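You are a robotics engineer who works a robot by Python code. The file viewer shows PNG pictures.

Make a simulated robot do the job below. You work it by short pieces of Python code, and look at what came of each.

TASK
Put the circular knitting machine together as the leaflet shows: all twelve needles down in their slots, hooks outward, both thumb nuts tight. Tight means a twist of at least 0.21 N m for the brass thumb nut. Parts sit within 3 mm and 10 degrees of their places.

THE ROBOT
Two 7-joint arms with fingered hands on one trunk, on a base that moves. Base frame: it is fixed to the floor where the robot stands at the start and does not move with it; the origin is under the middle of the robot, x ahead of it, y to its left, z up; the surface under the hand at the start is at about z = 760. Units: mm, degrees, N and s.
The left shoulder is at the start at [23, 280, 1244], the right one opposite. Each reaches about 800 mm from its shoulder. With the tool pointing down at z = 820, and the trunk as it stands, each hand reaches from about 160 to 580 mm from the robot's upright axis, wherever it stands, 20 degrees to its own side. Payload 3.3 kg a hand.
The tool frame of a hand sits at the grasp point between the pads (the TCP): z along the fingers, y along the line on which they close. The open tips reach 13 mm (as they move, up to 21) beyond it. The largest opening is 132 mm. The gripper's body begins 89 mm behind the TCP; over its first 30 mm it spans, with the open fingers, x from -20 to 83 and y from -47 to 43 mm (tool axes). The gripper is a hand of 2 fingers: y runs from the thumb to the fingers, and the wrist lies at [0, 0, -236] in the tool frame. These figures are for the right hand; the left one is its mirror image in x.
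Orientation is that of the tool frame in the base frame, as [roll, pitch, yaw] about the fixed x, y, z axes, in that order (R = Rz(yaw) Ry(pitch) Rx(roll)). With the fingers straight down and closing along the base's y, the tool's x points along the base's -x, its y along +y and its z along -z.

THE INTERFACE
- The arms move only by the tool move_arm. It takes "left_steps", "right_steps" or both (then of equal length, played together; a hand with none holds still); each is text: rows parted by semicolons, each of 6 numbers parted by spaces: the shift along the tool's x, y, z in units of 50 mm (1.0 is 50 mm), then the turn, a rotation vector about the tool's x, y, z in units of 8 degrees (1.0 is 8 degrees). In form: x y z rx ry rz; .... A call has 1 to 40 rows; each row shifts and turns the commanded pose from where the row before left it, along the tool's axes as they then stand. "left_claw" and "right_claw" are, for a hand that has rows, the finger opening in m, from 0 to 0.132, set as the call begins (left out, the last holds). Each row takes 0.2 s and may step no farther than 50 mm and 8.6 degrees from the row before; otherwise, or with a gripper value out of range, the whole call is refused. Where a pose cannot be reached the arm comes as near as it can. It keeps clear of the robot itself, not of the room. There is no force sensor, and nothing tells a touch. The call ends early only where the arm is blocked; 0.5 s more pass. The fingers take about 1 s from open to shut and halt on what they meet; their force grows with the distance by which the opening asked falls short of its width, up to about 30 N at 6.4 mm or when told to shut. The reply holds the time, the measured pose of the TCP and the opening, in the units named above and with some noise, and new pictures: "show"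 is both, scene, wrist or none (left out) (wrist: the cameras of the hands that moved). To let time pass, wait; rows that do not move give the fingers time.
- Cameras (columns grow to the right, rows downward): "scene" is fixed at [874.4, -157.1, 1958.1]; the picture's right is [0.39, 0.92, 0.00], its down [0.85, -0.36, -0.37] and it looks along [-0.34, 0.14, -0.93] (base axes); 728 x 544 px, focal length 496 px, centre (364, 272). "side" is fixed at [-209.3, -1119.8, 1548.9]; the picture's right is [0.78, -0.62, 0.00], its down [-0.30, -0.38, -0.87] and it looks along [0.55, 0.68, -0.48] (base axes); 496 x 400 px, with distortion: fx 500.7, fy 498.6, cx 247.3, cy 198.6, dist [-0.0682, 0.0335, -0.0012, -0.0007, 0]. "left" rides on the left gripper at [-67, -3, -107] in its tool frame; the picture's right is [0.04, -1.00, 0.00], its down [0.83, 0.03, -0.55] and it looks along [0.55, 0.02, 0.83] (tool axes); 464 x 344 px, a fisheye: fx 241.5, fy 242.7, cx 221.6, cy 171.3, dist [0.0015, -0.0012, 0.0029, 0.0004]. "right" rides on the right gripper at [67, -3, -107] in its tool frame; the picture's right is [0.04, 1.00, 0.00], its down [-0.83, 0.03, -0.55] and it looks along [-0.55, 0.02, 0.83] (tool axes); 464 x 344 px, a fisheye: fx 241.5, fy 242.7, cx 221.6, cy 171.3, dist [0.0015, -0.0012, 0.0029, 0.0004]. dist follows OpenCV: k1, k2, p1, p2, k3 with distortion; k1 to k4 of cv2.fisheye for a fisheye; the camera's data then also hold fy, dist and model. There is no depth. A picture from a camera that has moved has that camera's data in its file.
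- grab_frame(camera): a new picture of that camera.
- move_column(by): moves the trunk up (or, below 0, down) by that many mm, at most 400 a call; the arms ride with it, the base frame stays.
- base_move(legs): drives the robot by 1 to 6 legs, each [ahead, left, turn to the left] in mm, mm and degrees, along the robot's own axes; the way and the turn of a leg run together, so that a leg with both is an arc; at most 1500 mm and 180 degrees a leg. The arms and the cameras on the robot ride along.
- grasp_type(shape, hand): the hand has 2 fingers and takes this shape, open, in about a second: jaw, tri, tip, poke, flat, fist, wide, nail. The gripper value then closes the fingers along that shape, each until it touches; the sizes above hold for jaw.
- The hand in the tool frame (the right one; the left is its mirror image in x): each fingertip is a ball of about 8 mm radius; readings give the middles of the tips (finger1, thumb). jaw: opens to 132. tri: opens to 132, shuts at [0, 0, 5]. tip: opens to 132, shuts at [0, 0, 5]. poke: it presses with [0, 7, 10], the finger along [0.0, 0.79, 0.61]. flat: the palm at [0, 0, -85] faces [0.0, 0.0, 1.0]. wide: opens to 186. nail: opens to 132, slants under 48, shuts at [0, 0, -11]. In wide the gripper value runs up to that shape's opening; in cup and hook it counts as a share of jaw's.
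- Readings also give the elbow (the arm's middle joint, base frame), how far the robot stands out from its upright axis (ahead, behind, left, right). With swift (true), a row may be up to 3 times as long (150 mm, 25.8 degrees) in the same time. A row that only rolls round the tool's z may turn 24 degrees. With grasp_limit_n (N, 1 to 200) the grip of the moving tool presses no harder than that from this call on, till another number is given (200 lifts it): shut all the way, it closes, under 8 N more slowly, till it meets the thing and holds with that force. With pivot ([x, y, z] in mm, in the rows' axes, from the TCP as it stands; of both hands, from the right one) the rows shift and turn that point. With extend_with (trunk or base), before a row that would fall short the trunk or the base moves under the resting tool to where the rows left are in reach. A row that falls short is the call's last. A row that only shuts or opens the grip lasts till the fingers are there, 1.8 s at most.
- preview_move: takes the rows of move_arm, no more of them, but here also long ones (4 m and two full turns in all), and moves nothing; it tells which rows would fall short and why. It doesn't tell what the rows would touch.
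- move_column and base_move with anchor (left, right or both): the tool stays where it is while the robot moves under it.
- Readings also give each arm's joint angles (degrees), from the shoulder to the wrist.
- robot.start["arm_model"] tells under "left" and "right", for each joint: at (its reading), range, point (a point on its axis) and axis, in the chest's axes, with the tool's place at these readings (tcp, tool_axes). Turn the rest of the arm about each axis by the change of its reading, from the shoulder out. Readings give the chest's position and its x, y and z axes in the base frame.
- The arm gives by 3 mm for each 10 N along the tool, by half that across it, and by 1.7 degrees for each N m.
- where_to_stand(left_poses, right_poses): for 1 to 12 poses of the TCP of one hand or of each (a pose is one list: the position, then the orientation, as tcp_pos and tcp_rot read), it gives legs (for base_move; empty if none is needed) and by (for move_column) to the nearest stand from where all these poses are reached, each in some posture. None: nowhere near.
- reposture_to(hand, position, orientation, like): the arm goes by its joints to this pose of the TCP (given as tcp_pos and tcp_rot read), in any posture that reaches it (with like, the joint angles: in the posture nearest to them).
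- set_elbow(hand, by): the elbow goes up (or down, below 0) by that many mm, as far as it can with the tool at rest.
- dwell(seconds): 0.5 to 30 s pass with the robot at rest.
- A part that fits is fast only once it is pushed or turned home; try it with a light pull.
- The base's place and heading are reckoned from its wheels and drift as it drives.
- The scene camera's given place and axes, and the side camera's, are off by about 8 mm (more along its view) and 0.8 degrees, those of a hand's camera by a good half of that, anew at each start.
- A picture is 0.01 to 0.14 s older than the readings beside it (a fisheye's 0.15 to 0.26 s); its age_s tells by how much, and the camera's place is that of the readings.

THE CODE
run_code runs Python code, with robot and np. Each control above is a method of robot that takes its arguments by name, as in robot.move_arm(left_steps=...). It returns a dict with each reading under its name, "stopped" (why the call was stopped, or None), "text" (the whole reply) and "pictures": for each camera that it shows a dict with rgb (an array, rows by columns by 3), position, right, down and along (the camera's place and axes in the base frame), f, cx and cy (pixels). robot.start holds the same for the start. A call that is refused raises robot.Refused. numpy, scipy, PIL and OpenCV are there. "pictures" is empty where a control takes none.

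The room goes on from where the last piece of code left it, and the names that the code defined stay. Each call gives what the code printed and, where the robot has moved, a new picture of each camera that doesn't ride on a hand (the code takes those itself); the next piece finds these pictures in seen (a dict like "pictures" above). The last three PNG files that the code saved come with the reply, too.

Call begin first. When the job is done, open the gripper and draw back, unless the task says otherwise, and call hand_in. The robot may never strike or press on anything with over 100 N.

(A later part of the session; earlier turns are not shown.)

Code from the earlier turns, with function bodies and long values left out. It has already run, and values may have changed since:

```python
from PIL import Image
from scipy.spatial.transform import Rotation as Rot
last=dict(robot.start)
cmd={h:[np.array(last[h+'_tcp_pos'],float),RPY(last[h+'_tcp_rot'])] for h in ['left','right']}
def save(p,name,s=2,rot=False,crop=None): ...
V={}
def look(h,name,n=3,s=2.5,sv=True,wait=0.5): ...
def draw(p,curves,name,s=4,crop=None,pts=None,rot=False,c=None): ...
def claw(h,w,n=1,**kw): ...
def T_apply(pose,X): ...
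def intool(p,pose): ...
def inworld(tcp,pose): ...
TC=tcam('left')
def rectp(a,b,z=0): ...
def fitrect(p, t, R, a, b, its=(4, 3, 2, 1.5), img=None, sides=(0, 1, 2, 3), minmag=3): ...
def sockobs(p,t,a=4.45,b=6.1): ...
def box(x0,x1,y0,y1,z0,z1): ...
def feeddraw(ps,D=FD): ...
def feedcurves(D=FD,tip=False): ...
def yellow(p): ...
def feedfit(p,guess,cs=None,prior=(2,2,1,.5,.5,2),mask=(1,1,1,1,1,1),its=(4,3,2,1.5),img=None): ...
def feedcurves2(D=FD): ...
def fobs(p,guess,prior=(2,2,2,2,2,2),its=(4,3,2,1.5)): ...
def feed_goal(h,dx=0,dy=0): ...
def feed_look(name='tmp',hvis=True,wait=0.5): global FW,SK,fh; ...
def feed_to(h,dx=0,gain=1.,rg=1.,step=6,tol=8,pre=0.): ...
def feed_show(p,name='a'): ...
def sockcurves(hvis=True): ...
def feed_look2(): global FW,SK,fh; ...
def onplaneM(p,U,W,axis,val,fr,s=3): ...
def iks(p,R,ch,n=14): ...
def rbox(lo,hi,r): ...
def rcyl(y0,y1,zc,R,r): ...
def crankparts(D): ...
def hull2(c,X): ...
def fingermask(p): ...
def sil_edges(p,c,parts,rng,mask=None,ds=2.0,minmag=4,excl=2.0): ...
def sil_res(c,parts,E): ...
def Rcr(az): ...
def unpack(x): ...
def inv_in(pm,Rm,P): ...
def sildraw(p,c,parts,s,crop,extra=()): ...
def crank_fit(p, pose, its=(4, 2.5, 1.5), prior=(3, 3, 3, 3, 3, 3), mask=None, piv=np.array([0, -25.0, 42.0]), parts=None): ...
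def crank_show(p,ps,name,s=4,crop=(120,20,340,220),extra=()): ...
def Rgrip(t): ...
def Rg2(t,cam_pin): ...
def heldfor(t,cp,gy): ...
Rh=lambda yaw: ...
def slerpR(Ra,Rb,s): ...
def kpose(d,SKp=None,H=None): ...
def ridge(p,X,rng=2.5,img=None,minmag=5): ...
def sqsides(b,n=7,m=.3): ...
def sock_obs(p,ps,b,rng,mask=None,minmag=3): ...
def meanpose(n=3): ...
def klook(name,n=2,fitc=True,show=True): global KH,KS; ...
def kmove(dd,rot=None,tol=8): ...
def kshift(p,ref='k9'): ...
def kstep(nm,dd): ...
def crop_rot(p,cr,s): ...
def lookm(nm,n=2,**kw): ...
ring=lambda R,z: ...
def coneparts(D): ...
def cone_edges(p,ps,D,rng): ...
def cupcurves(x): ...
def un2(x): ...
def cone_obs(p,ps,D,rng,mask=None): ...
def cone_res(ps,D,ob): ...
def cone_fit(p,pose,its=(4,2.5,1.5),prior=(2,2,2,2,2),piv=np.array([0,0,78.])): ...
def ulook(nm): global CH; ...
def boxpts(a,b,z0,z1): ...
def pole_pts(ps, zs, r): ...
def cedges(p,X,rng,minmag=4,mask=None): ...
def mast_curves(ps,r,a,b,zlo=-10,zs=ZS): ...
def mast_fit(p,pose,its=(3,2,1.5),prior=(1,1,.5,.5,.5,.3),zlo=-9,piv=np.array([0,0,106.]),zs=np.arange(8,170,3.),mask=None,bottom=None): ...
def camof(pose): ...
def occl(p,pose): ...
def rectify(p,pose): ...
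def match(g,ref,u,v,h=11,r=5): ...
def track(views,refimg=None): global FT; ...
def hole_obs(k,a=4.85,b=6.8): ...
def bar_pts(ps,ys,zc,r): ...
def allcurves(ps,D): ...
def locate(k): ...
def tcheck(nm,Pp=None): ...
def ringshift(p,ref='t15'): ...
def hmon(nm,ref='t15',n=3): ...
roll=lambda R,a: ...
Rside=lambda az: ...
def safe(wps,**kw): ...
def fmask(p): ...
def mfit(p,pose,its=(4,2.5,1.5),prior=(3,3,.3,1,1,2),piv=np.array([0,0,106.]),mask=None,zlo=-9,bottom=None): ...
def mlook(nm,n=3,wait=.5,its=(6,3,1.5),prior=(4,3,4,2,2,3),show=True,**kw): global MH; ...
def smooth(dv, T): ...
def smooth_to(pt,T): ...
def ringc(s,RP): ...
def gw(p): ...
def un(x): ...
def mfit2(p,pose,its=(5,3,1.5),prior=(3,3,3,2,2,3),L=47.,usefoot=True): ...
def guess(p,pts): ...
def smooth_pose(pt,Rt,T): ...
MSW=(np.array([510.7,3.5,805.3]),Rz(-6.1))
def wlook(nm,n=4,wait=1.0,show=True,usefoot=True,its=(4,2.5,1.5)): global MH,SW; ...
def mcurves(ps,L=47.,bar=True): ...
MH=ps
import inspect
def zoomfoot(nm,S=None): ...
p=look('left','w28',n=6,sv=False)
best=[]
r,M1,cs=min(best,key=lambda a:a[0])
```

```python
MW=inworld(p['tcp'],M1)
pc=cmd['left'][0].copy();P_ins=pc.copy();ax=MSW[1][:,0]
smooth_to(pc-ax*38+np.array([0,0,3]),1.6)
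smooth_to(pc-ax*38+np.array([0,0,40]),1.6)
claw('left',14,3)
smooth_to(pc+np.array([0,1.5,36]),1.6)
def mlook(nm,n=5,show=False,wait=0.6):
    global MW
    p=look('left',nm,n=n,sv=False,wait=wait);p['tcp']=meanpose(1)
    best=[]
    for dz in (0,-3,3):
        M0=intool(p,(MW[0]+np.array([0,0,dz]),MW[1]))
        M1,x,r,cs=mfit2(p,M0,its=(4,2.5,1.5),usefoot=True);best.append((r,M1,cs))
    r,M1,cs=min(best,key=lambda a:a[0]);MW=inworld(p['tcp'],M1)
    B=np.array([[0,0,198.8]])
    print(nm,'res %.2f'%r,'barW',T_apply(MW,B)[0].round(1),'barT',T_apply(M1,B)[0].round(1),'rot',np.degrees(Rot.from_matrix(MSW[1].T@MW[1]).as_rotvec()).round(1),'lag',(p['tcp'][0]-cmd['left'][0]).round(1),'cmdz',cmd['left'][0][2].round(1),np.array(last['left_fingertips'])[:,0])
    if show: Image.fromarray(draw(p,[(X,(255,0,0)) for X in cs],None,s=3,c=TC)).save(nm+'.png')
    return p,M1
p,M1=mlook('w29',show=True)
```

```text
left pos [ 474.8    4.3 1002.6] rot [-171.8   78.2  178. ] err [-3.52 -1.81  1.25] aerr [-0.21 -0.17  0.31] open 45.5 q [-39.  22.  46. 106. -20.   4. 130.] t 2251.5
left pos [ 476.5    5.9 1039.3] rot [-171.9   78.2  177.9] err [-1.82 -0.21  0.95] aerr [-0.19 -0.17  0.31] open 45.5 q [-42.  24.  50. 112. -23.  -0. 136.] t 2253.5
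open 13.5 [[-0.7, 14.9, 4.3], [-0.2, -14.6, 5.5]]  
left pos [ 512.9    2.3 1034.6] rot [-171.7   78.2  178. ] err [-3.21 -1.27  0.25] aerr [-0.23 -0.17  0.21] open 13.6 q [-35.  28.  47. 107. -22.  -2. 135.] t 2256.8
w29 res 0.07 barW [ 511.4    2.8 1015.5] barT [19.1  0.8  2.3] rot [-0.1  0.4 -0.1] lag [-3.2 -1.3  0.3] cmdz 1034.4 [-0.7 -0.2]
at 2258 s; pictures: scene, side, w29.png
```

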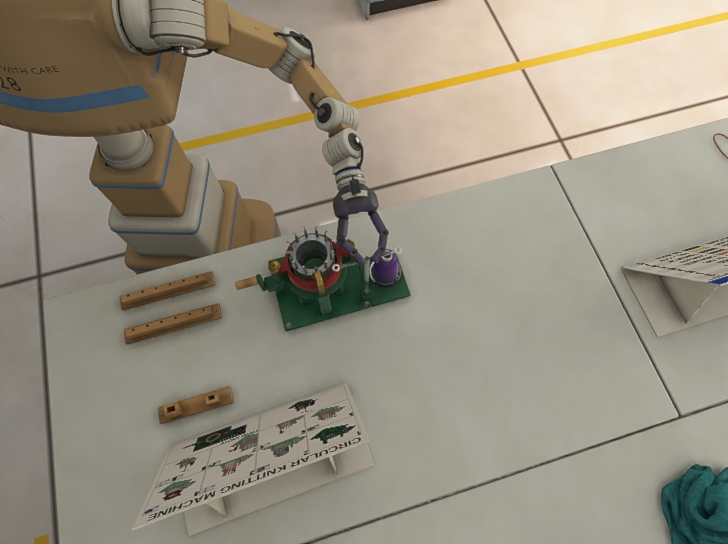

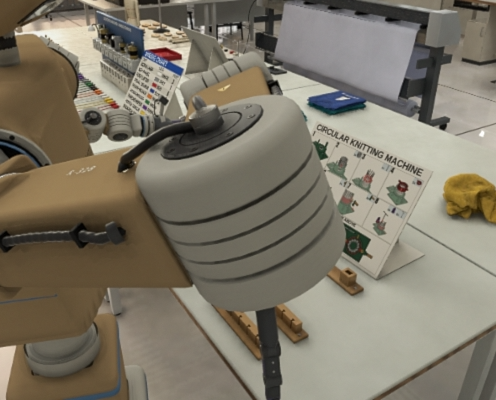

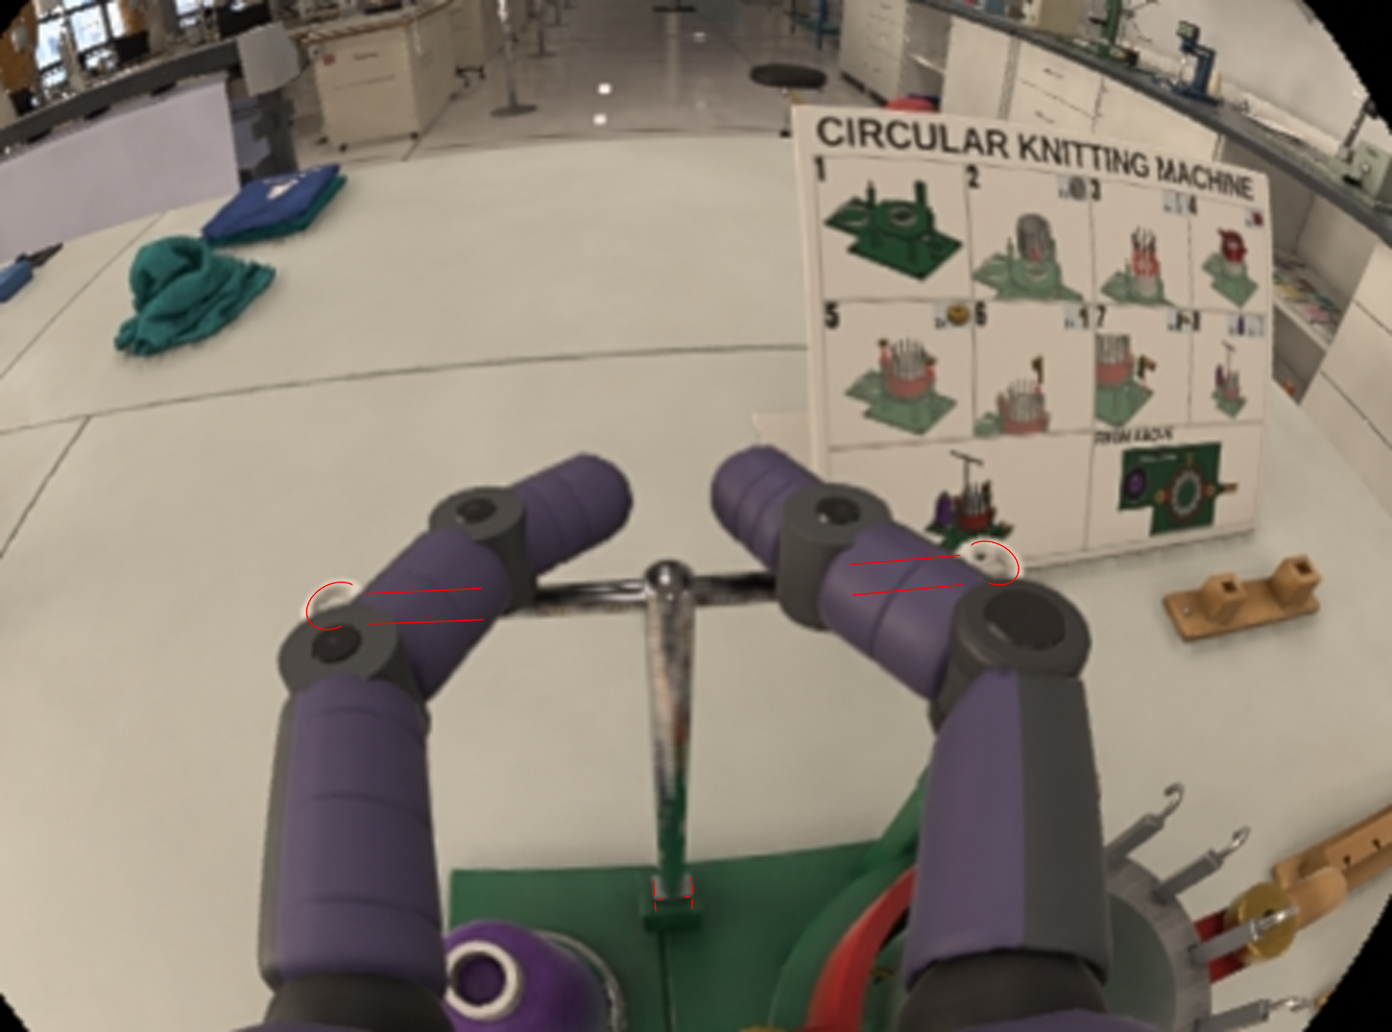

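```python
smooth(ax*1.5+np.array([0,0.5,-7.0]),1.4)
print(cmd['left'][0],(meanpose(1)[0]-cmd['left'][0]).round(1))
for i in range(6):
    smooth(np.array([0,0,-1.5]),0.6)
    m=meanpose(1);lag=m[0]-cmd['left'][0];print(cmd['left'][0][2].round(1),lag.round(1),last['left_fingertips'],last['left_opening'])
    if lag[2]>3.0: break
p=look('left','w30',n=5,s=3)
```

```text
[ 517.6     3.91 1027.35] [-3.  -0.1 -0.7]
1025.9 [-3.1 -0.3  0.3] [[-0.7, 14.9, 4.3], [-0.2, -14.6, 5.5]] 13.6
1024.4 [-2.7 -0.2  1.5] [[-0.7, 14.9, 4.3], [-0.2, -14.6, 5.5]] 14.0
1022.9 [-3.3 -2.6  2.6] [[0.2, 10.3, 4.6], [-0.1, -13.0, 3.8]] 11.7
1021.4 [-3.2 -2.7  3.8] [[0.4, 12.5, 4.2], [-0.1, -13.0, 3.8]] 11.8
at 2266 s; pictures: scene, side, w30.png
```

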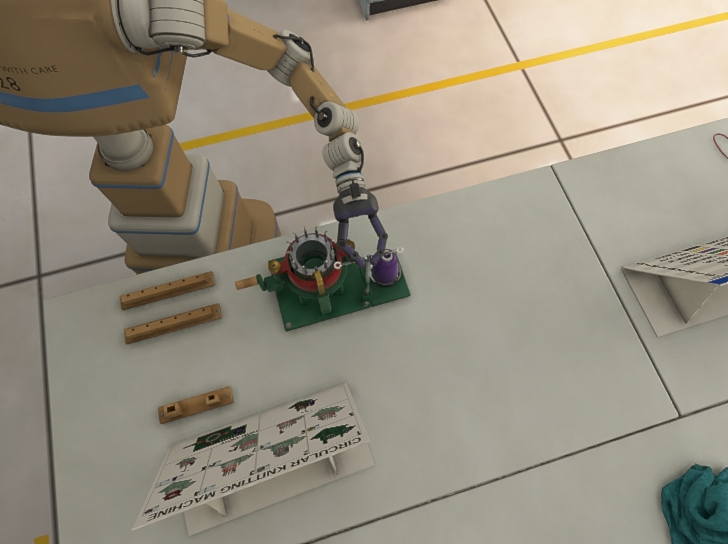

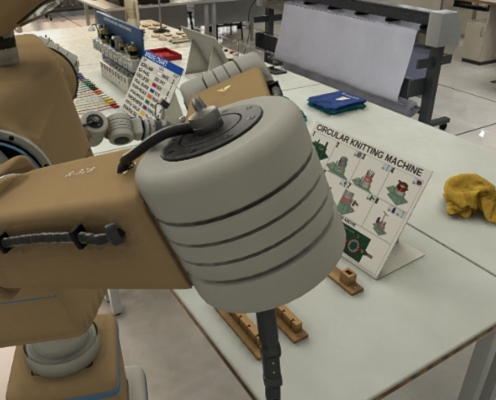

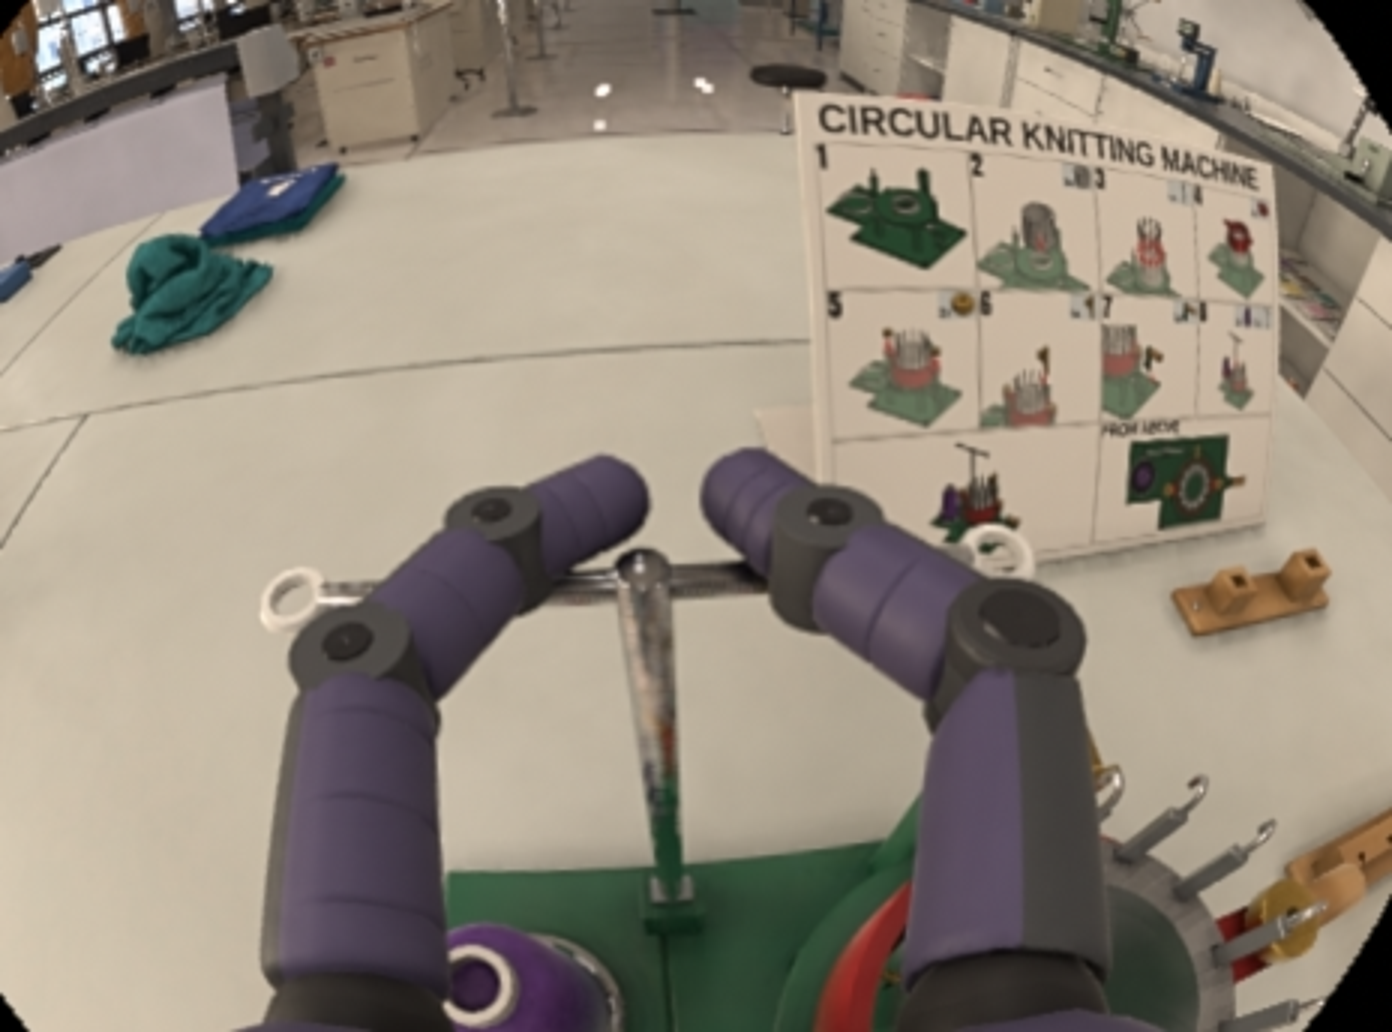

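```python
smooth(np.array([0,0,14.0]),1.6)
smooth_to(P_ins-ax*38+np.array([0,0,40]),1.6)
claw('left',45,3)
smooth_to(P_ins-ax*38+np.array([0,0,3]),1.6)
p,M1=mlook('w31')
smooth_to(P_ins,1.6)
p,M1=mlook('w32',show=True,n=8)
```

```text
left pos [ 476.5    4.1 1039.3] rot [-171.8   78.2  177.9] err [-1.82 -2.01  0.95] aerr [-0.21 -0.17  0.21] open 15.9 q [-42.  24.  50. 112. -22.  -0. 136.] t 2269.8
open 46.2 [[-0.3, 31.6, 4.9], [-0.4, -30.4, 3.7]]  
left pos [ 475.3    5.  1002. ] rot [-171.5   78.2  178.1] err [-3.02 -1.11  0.65] aerr [-0.27 -0.17  0.11] open 46.2 q [-39.  22.  46. 106. -20.   4. 130.] t 2272.7
w31 res 0.10 barW [ 512.1    3.7 1015.5] barT [-20.7   4.6  32.9] rot [ 0.1  0.7 -0.5] lag [-3.  -0.9  0.7] cmdz 1001.4 [-0.3 -0.4]
left pos [514.    1.1 999.9] rot [-171.8   78.2  177.9] err [-2.11 -0.97  1.55] aerr [-0.21 -0.17  0.21] open 46.2 q [-32.  26.  43. 101. -20.   2. 130.] t 2275.7
w32 res 0.07 barW [ 511.8    3.5 1015.9] barT [-15.2   1.6  -5.8] rot [ 0.   0.4 -0.6] lag [-2.2 -1.1  1.6] cmdz 998.4 [-0.3 -0.4]
at 2277 s; pictures: scene, side, w32.png
```

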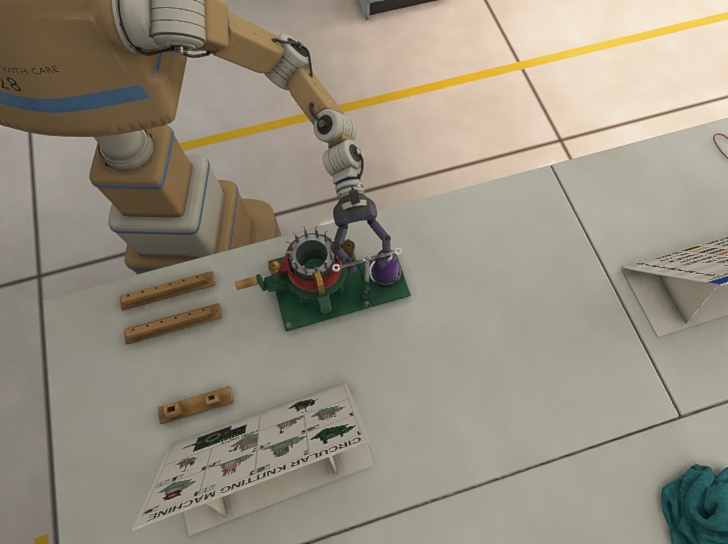

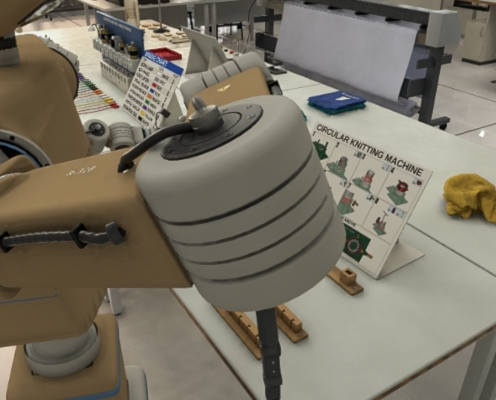

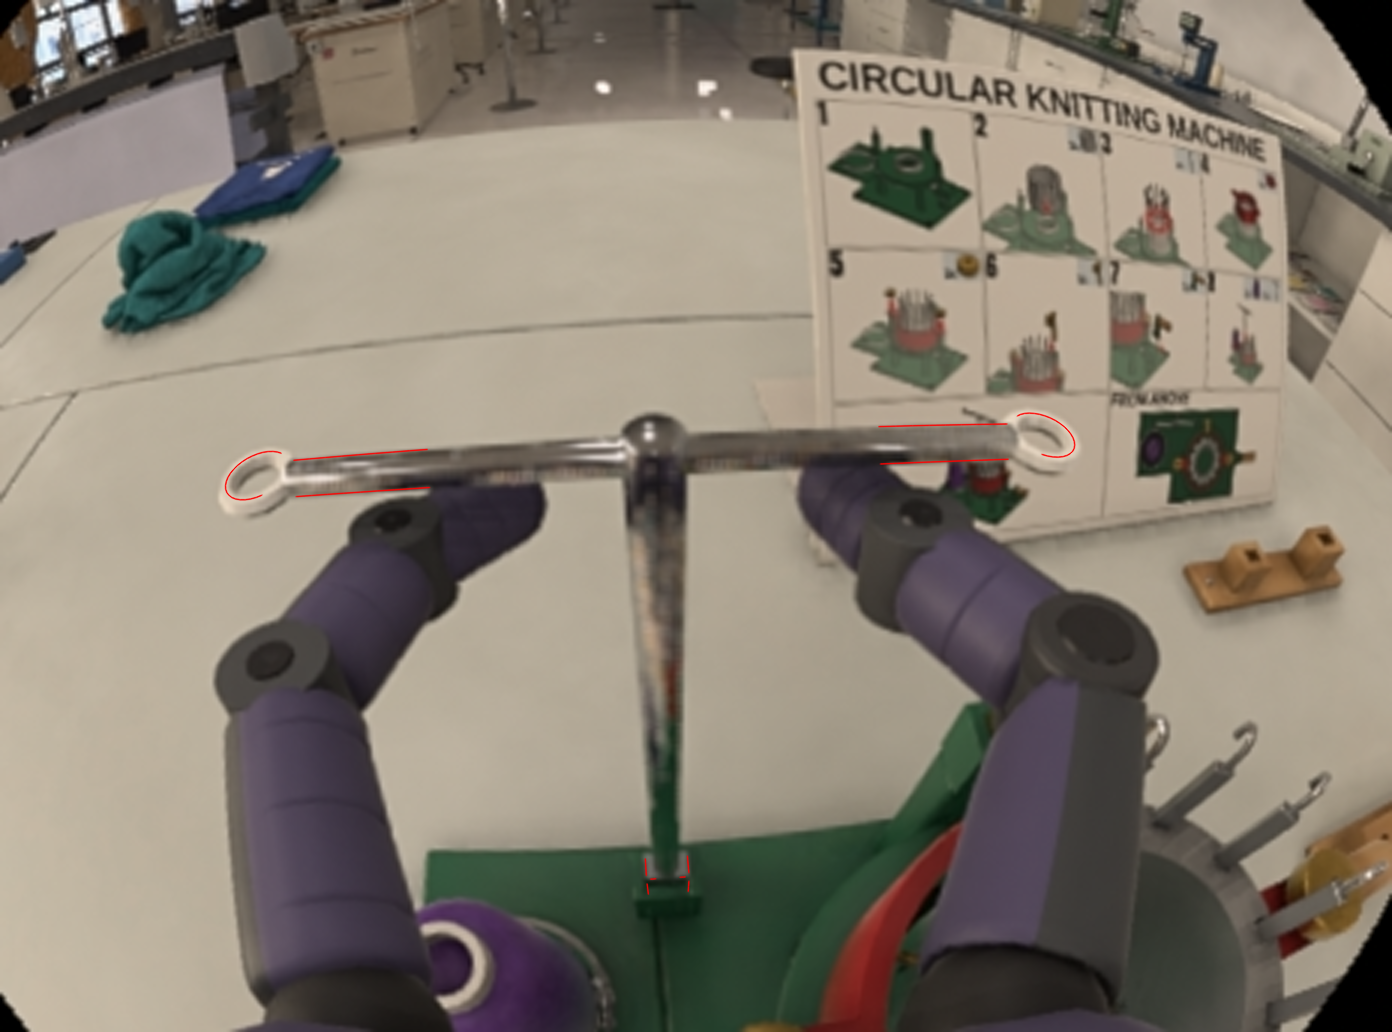

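```python
claw('left',20,3)
smooth(ax*-1.0+np.array([0,1.0,4.0]),1.0)
p,M1=mlook('w33')
for i in range(6):
    smooth(np.array([0,0,0.8]),0.6)
    p,M1=mlook('w34');B=T_apply(M1,np.array([[0,0,198.8]]))[0]
    if T_apply(MW,np.array([[0,0,198.8]]))[0][2]>1018: break
    if (p['tcp'][0]-cmd['left'][0])[2]<-1.0: break
```

```text
open 19.6 [[-0.2, 17.7, 5.5], [0.2, -18.8, 5.3]]  
w33 res 0.11 barW [ 512.6    2.6 1016. ] barT [-12.3   1.2  -4.1] rot [ 0.1  0.5 -0.2] lag [-1.3 -2.4  0.8] cmdz 1002.4 [-0.2  0.2]
w34 res 0.09 barW [ 512.4    3.5 1015.5] barT [-10.8   2.   -3.8] rot [ 0.1  0.5 -0.2] lag [-1.6 -2.2  1.1] cmdz 1003.2 [-0.2  0.2]
w34 res 0.08 barW [ 511.7    3.3 1015.5] barT [-10.6   1.8  -3.8] rot [-0.1  0.6 -0.2] lag [-2.3 -2.3  0.4] cmdz 1004.0 [-0.2  0.2]
w34 res 0.07 barW [ 514.4    2.8 1015.8] barT [-9.9  1.8 -2.7] rot [-0.   0.8 -0.7] lag [-0.4 -2.6  0.8] cmdz 1004.8 [-0.2  0.4]
w34 res 0.09 barW [ 514.3    2.8 1016.7] barT [-9.7  2.1 -2. ] rot [-0.1  0.9 -1.9] lag [-1.2 -2.7  1.2] cmdz 1005.6 [-0.2  0.3]
w34 res 0.08 barW [ 513.6    2.9 1017.9] barT [-9.8  1.8 -2.1] rot [-0.   1.  -2.2] lag [-1.8 -2.3  1.6] cmdz 1006.4 [-0.2  0.2]
w34 res 0.10 barW [ 514.2    3.3 1018.2] barT [-9.7  2.3 -1.9] rot [-0.1  1.  -2.3] lag [-1.4 -2.4  1.2] cmdz 1007.2 [-0.2  0.2]
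at 2292 s; pictures: scene, side
```

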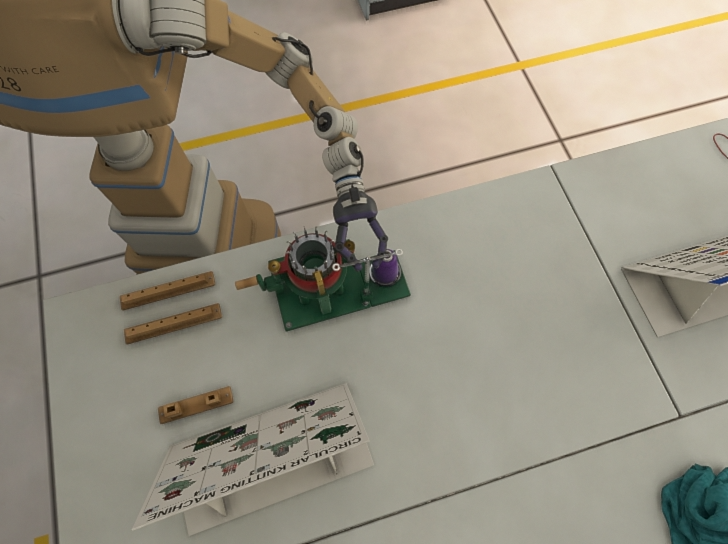

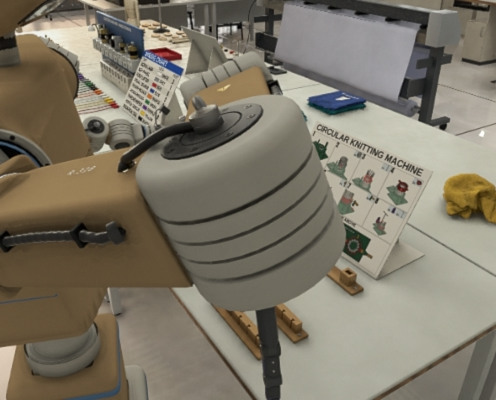

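```python
smooth(ax*-2.0+np.array([0,0,-7.0]),2.0)
p,M1=mlook('w35')
claw('left',45,3)
print(list(V.keys()))
import os,glob
fs=sorted(glob.glob('*.png'),key=os.path.getmtime);print(len(fs));print(fs[:140])
```

```text
w35 res 0.09 barW [ 513.3    3.4 1022.5] barT [-19.8   1.8  -3.1] rot [-0.1  1.4 -1.7] lag [-1.2 -2.2  2.3] cmdz 1000.2 [-0.2  0.8]
open 43.7 [[0.6, 30.3, 5.5], [-0.5, -31.4, 5.3]]  
['m1', 'm2', 'm3', 'm4', 'm5', 'm6', 'r1', 'r2', 'c0', 'c1', 'c2', 'c3', 'c4', 'c5', 'c6', 'c7', 'c8', 'c9', 'c10', 'tmp', 'h1', 'h2', 's1', 's2', 'k1', 'k2', 'k3', 'g0', 'g1', 'g2', 'g3', 'n1', 'pk', 'pk2', 'pk3', 'nd', 'v1', 'v2', 'q1', 'w150', 'w124', 'w110', 'lf1', 'q2', 'q3', 'q4', 'q5', 'r0', 'r3', 'r4', 'r4b', 'r5', 'r6', 'r7', 'r8', 'n1a', 'n1b', 'n1c', 'n2a', 'n2b', 'n2c', 'n2d', 's3', 'f1', 'f2', 'g4', 'g5', 'g6', 'g7', 'g8', 'g9', 'g10', 'fm', 'c11', 'k4', 'k5', 'k6', 'k7', 'k8', 'k9', 'k10', 'k11', 'k12', 'k13', 'k14', 'k15', 'k16', 'k17', 'k18', 'k19', 'k20', 'k21', 'k22', 'k23', 'k24', 'u0', 'u1', 'u2', 'u3', 'u4', 'u5', 'u6', 'u7', 'u8', 'u9', 'u10', 'u11', 'u12', 'u13', 'u14', 'u15', 'u16', 'u17', 'u18', 't0', 't1', 't2', 't3', 't4', 't5', 't6', 't7', 't8', 't9', 't10', 't3b', 't2b', 't1b', 't11', 't12', 't13', 't14', 't15', 't16', 't17', 't18', 't19', 'w0', 'w1', 'w2', 'w3', 'w4', 'w5', 'w6', 'w7', 'w8', 'w9', 'w10', 'w11', 'w12', 'w13', 'w14', 'w15', 'w16', 'w17', 'w18', 'w19', 'w20', 'w21', 's0', 's4', 's5', 's6', 's7', 's8', 's9', 'w22', 'w23', 'w24', 'w25', 'w26', 'w27', 'w28', 'w29', 'w30', 'w31', 'w32', 'w33', 'w34', 'w35']
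116
['left.png', 'right.png', 'scene.png', 'side.png', 'm1.png', 'm2.png', 'm3.png', 'm4.png', 'm5.png', 'm6.png', 'm6c.png', 'r1.png', 'r2.png', 'c0.png', 'k3.png', 'n1.png', 'q1.png', 'n1a.png', 'n1b.png', 'n1c.png', 'n2a.png', 'f1.png', 'f2.png', 'g1.png', 'g2.png', 'g3.png', 'g4.png', 'c.png', 'b.png', 'a.png', 'c1.png', 'c2.png', 'c3.png', 'crk_a.png', 'crk_b.png', 'c4.png', 'c5.png', 'c7.png', 'c8.png', 'c9.png', 'c10.png', 'c11.png', 'k1.png', 'k2.png', 'k6.png', 'k7.png', 'k8.png', 'k9.png', 'k10.png', 'k11.png', 'k23.png', 'k24.png', 'l0.png', 'l1.png', 'l2.png', 'u0.png', 'u1.png', 'u2.png', 'u3.png', 'u4.png', 'u5.png', 'u6.png', 'u7.png', 'u9.png', 'u9f.png', 'u10.png', 'u11.png', 'u12.png', 'u13.png', 'u16.png', 'u17.png', 'u18.png', 't0.png', 't1.png', 't3.png', 't4.png', 't2.png', 't5.png', 't6.png', 't8.png', 't9.png', 'o3.png', 't12.png', 't19.png', 'w0.png', 'w1.png', 'w2.png', 'w3.png', 'w5.png', 'w6.png', 'w8.png', 'w9.png', 'w11.png', 'w14.png', 'o2.png', 'w16.png', 'o.png', 'w17.png', 'w17f.png', 'w18.png', 'w19.png', 'w21.png', 'w21f.png', 'sw.png', 's5.png', 'w22z.png', 'w23z.png', 'w24z.png', 'w26z.png', 'w26f.png', 'w27z.png', 'w27f.png', 'w28.png', 'w29.png', 'w30.png', 'w32.png']
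at 2297 s; pictures: scene, side
```

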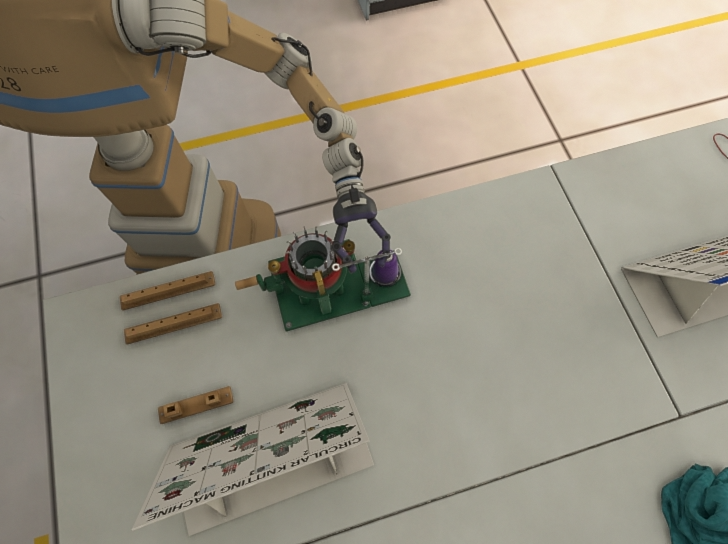

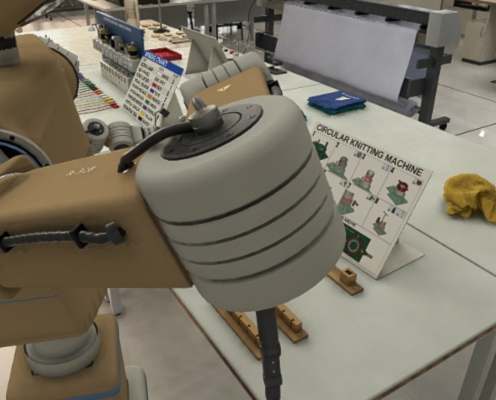

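```python
MW=(np.array([510.5,3.5,816.7]),MSW[1])
p,M1=mlook('w36',show=True,n=8)
for k in ('l0.png','l1.png','l2.png'):
    print(k,Image.open(k).size)
Image.open('l1.png').save('o.png');Image.open('l2.png').save('o2.png')
```

```text
w36 res 0.08 barW [ 510.6    2.8 1016. ] barT [-12.9   1.   -4.3] rot [ 0.2  0.  -0.3] lag [-1.2 -2.2  2.3] cmdz 1000.2 [ 0.6 -0.5]
l0.png (1392, 1032)
l1.png (1392, 1032)
l2.png (1392, 1032)
at 2298 s; pictures: scene, side, w36.png, o.png, o2.png
```

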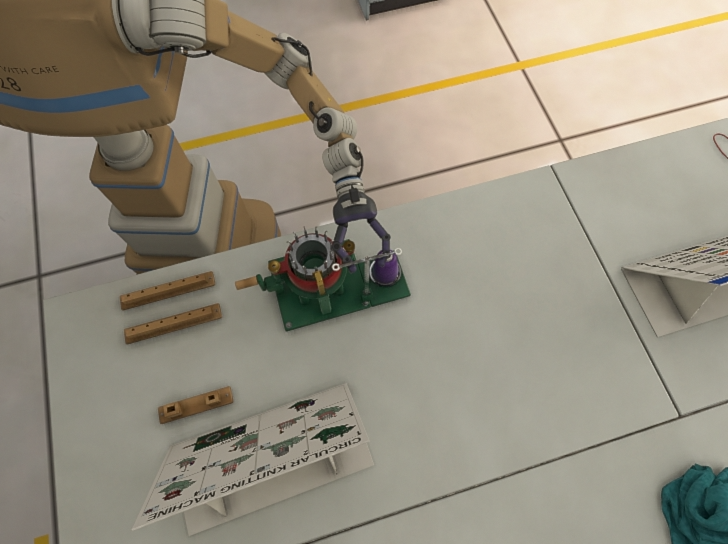

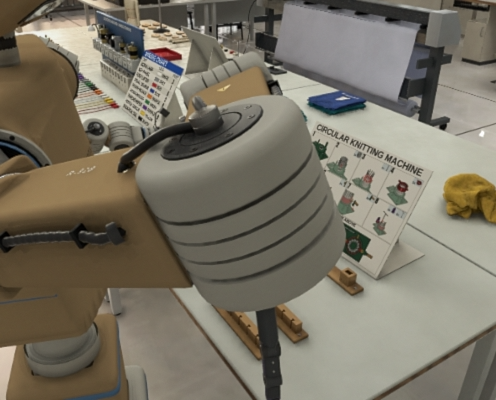

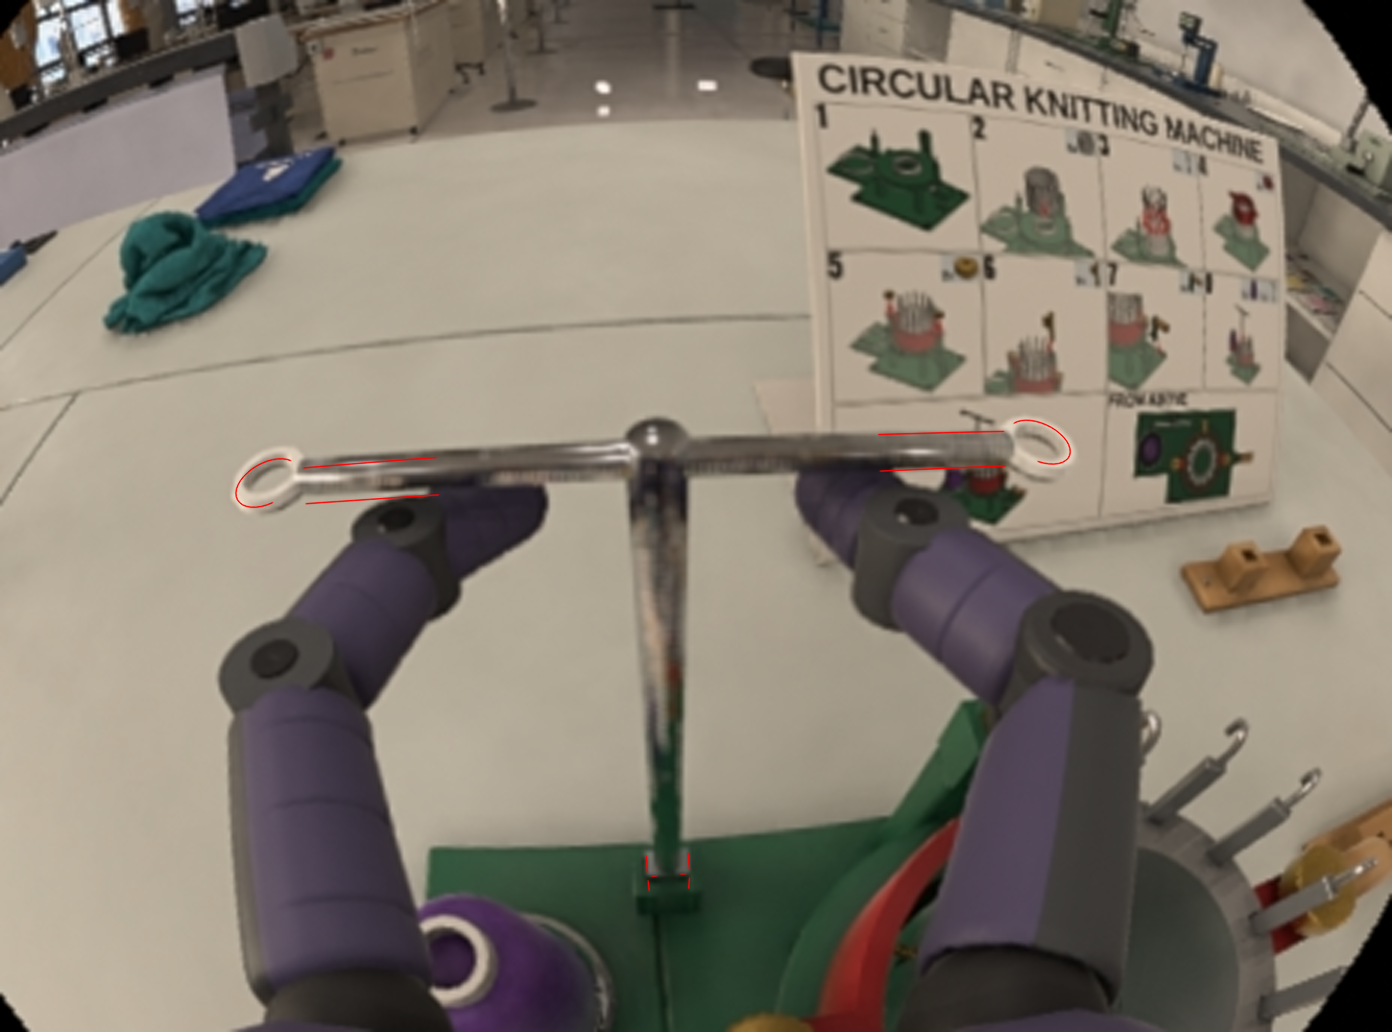

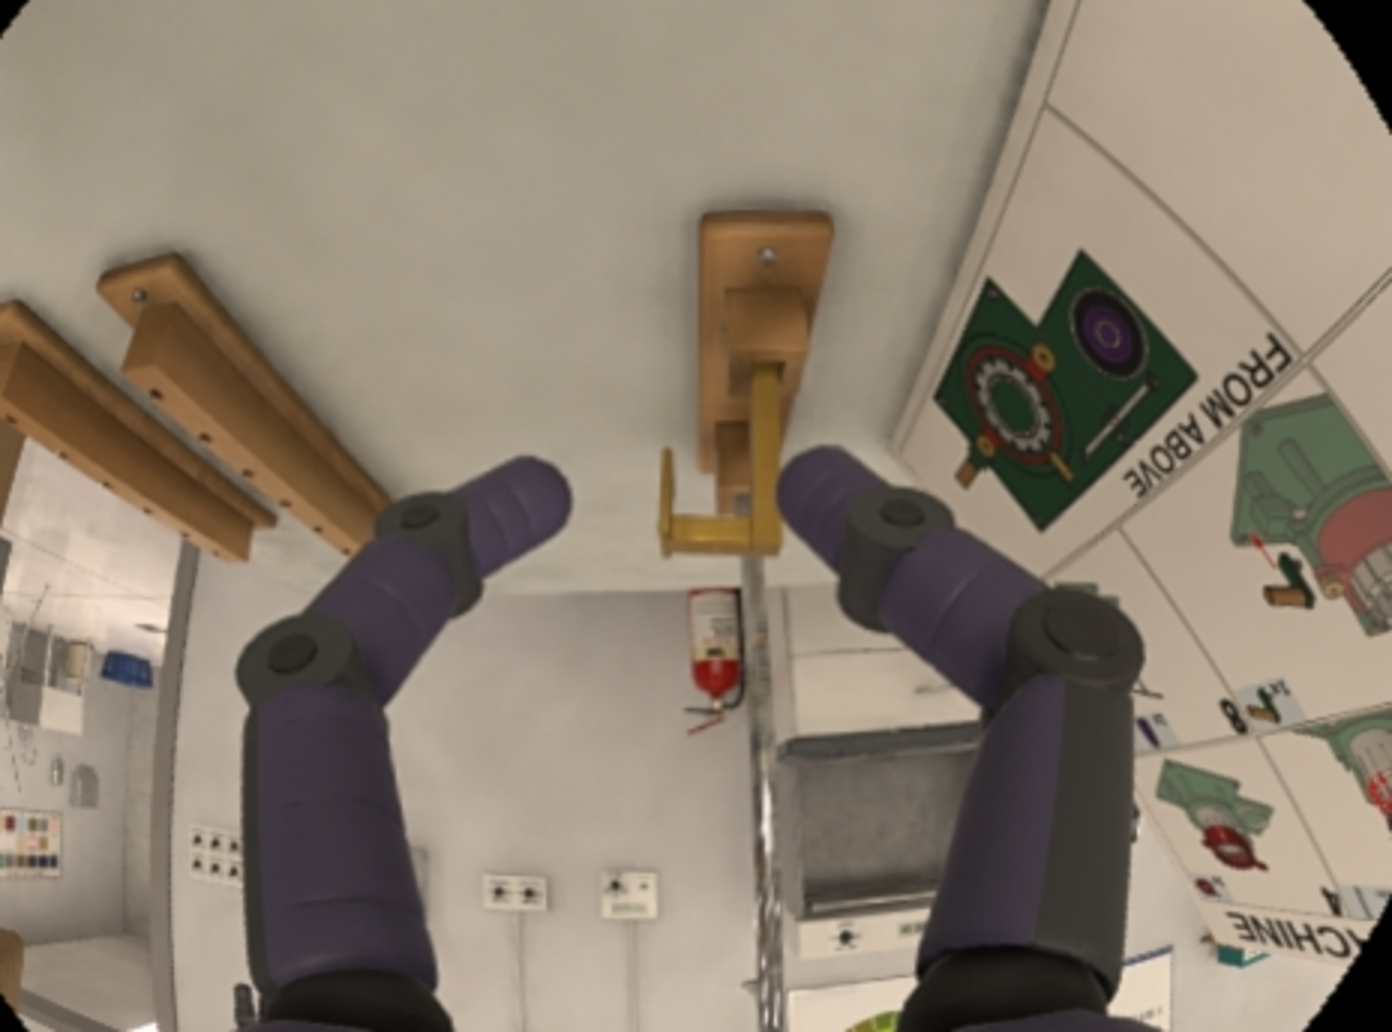

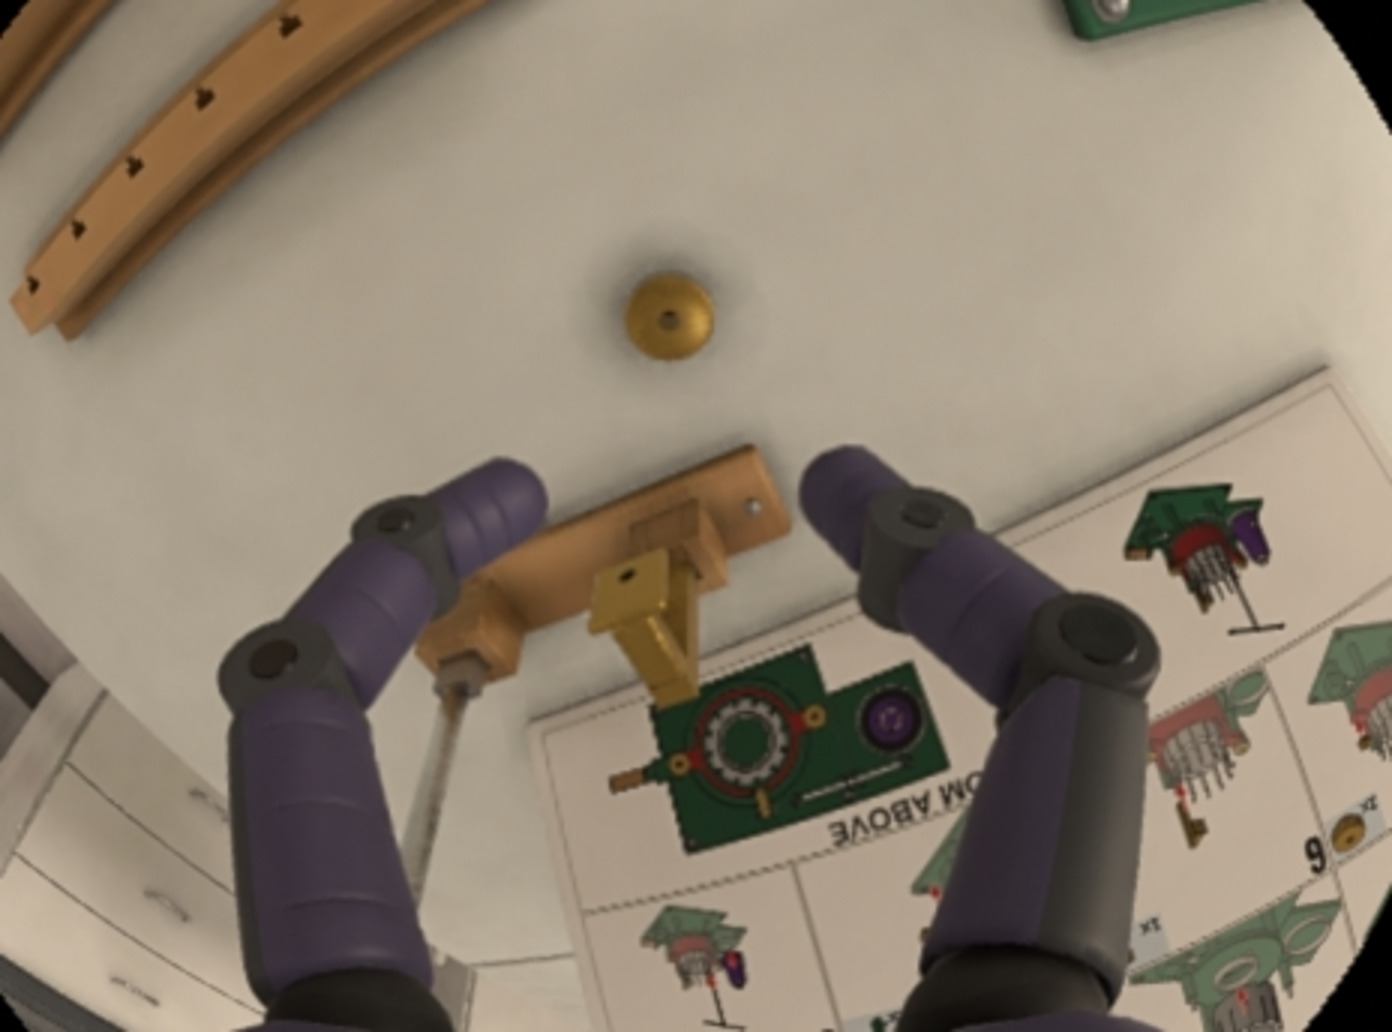

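```python
smooth_to(P_ins-ax*40+np.array([0,0,3]),1.6)
MW=(np.array([510.5,3.5,816.7]),MSW[1]@Rot.from_rotvec(np.radians([0,.6,-1.5])).as_matrix())
p,M1=mlook('w37',show=True,n=8)
save(V['lf1'],'o',3)
print(V['lf1']['position'],V['lf1']['along'])
```

```text
left pos [ 475.1    5.1 1003.4] rot [-171.8   78.2  177.9] err [-1.23 -1.22  2.05] aerr [-0.21 -0.17  0.21] open 43.7 q [-39.  22.  47. 106. -21.   4. 130.] t 2299.7
w37 res 0.10 barW [ 512.5    3.6 1015.8] barT [-19.8   4.8  33.9] rot [ 0.1  0.5 -1.5] lag [-1.3 -1.2  2. ] cmdz 1001.4 [ 0.6 -0.5]
[ 593.9 -284.3  993.5] [ 0.86 -0.19 -0.48]
at 2301 s; pictures: scene, side, w37.png, o.png
```

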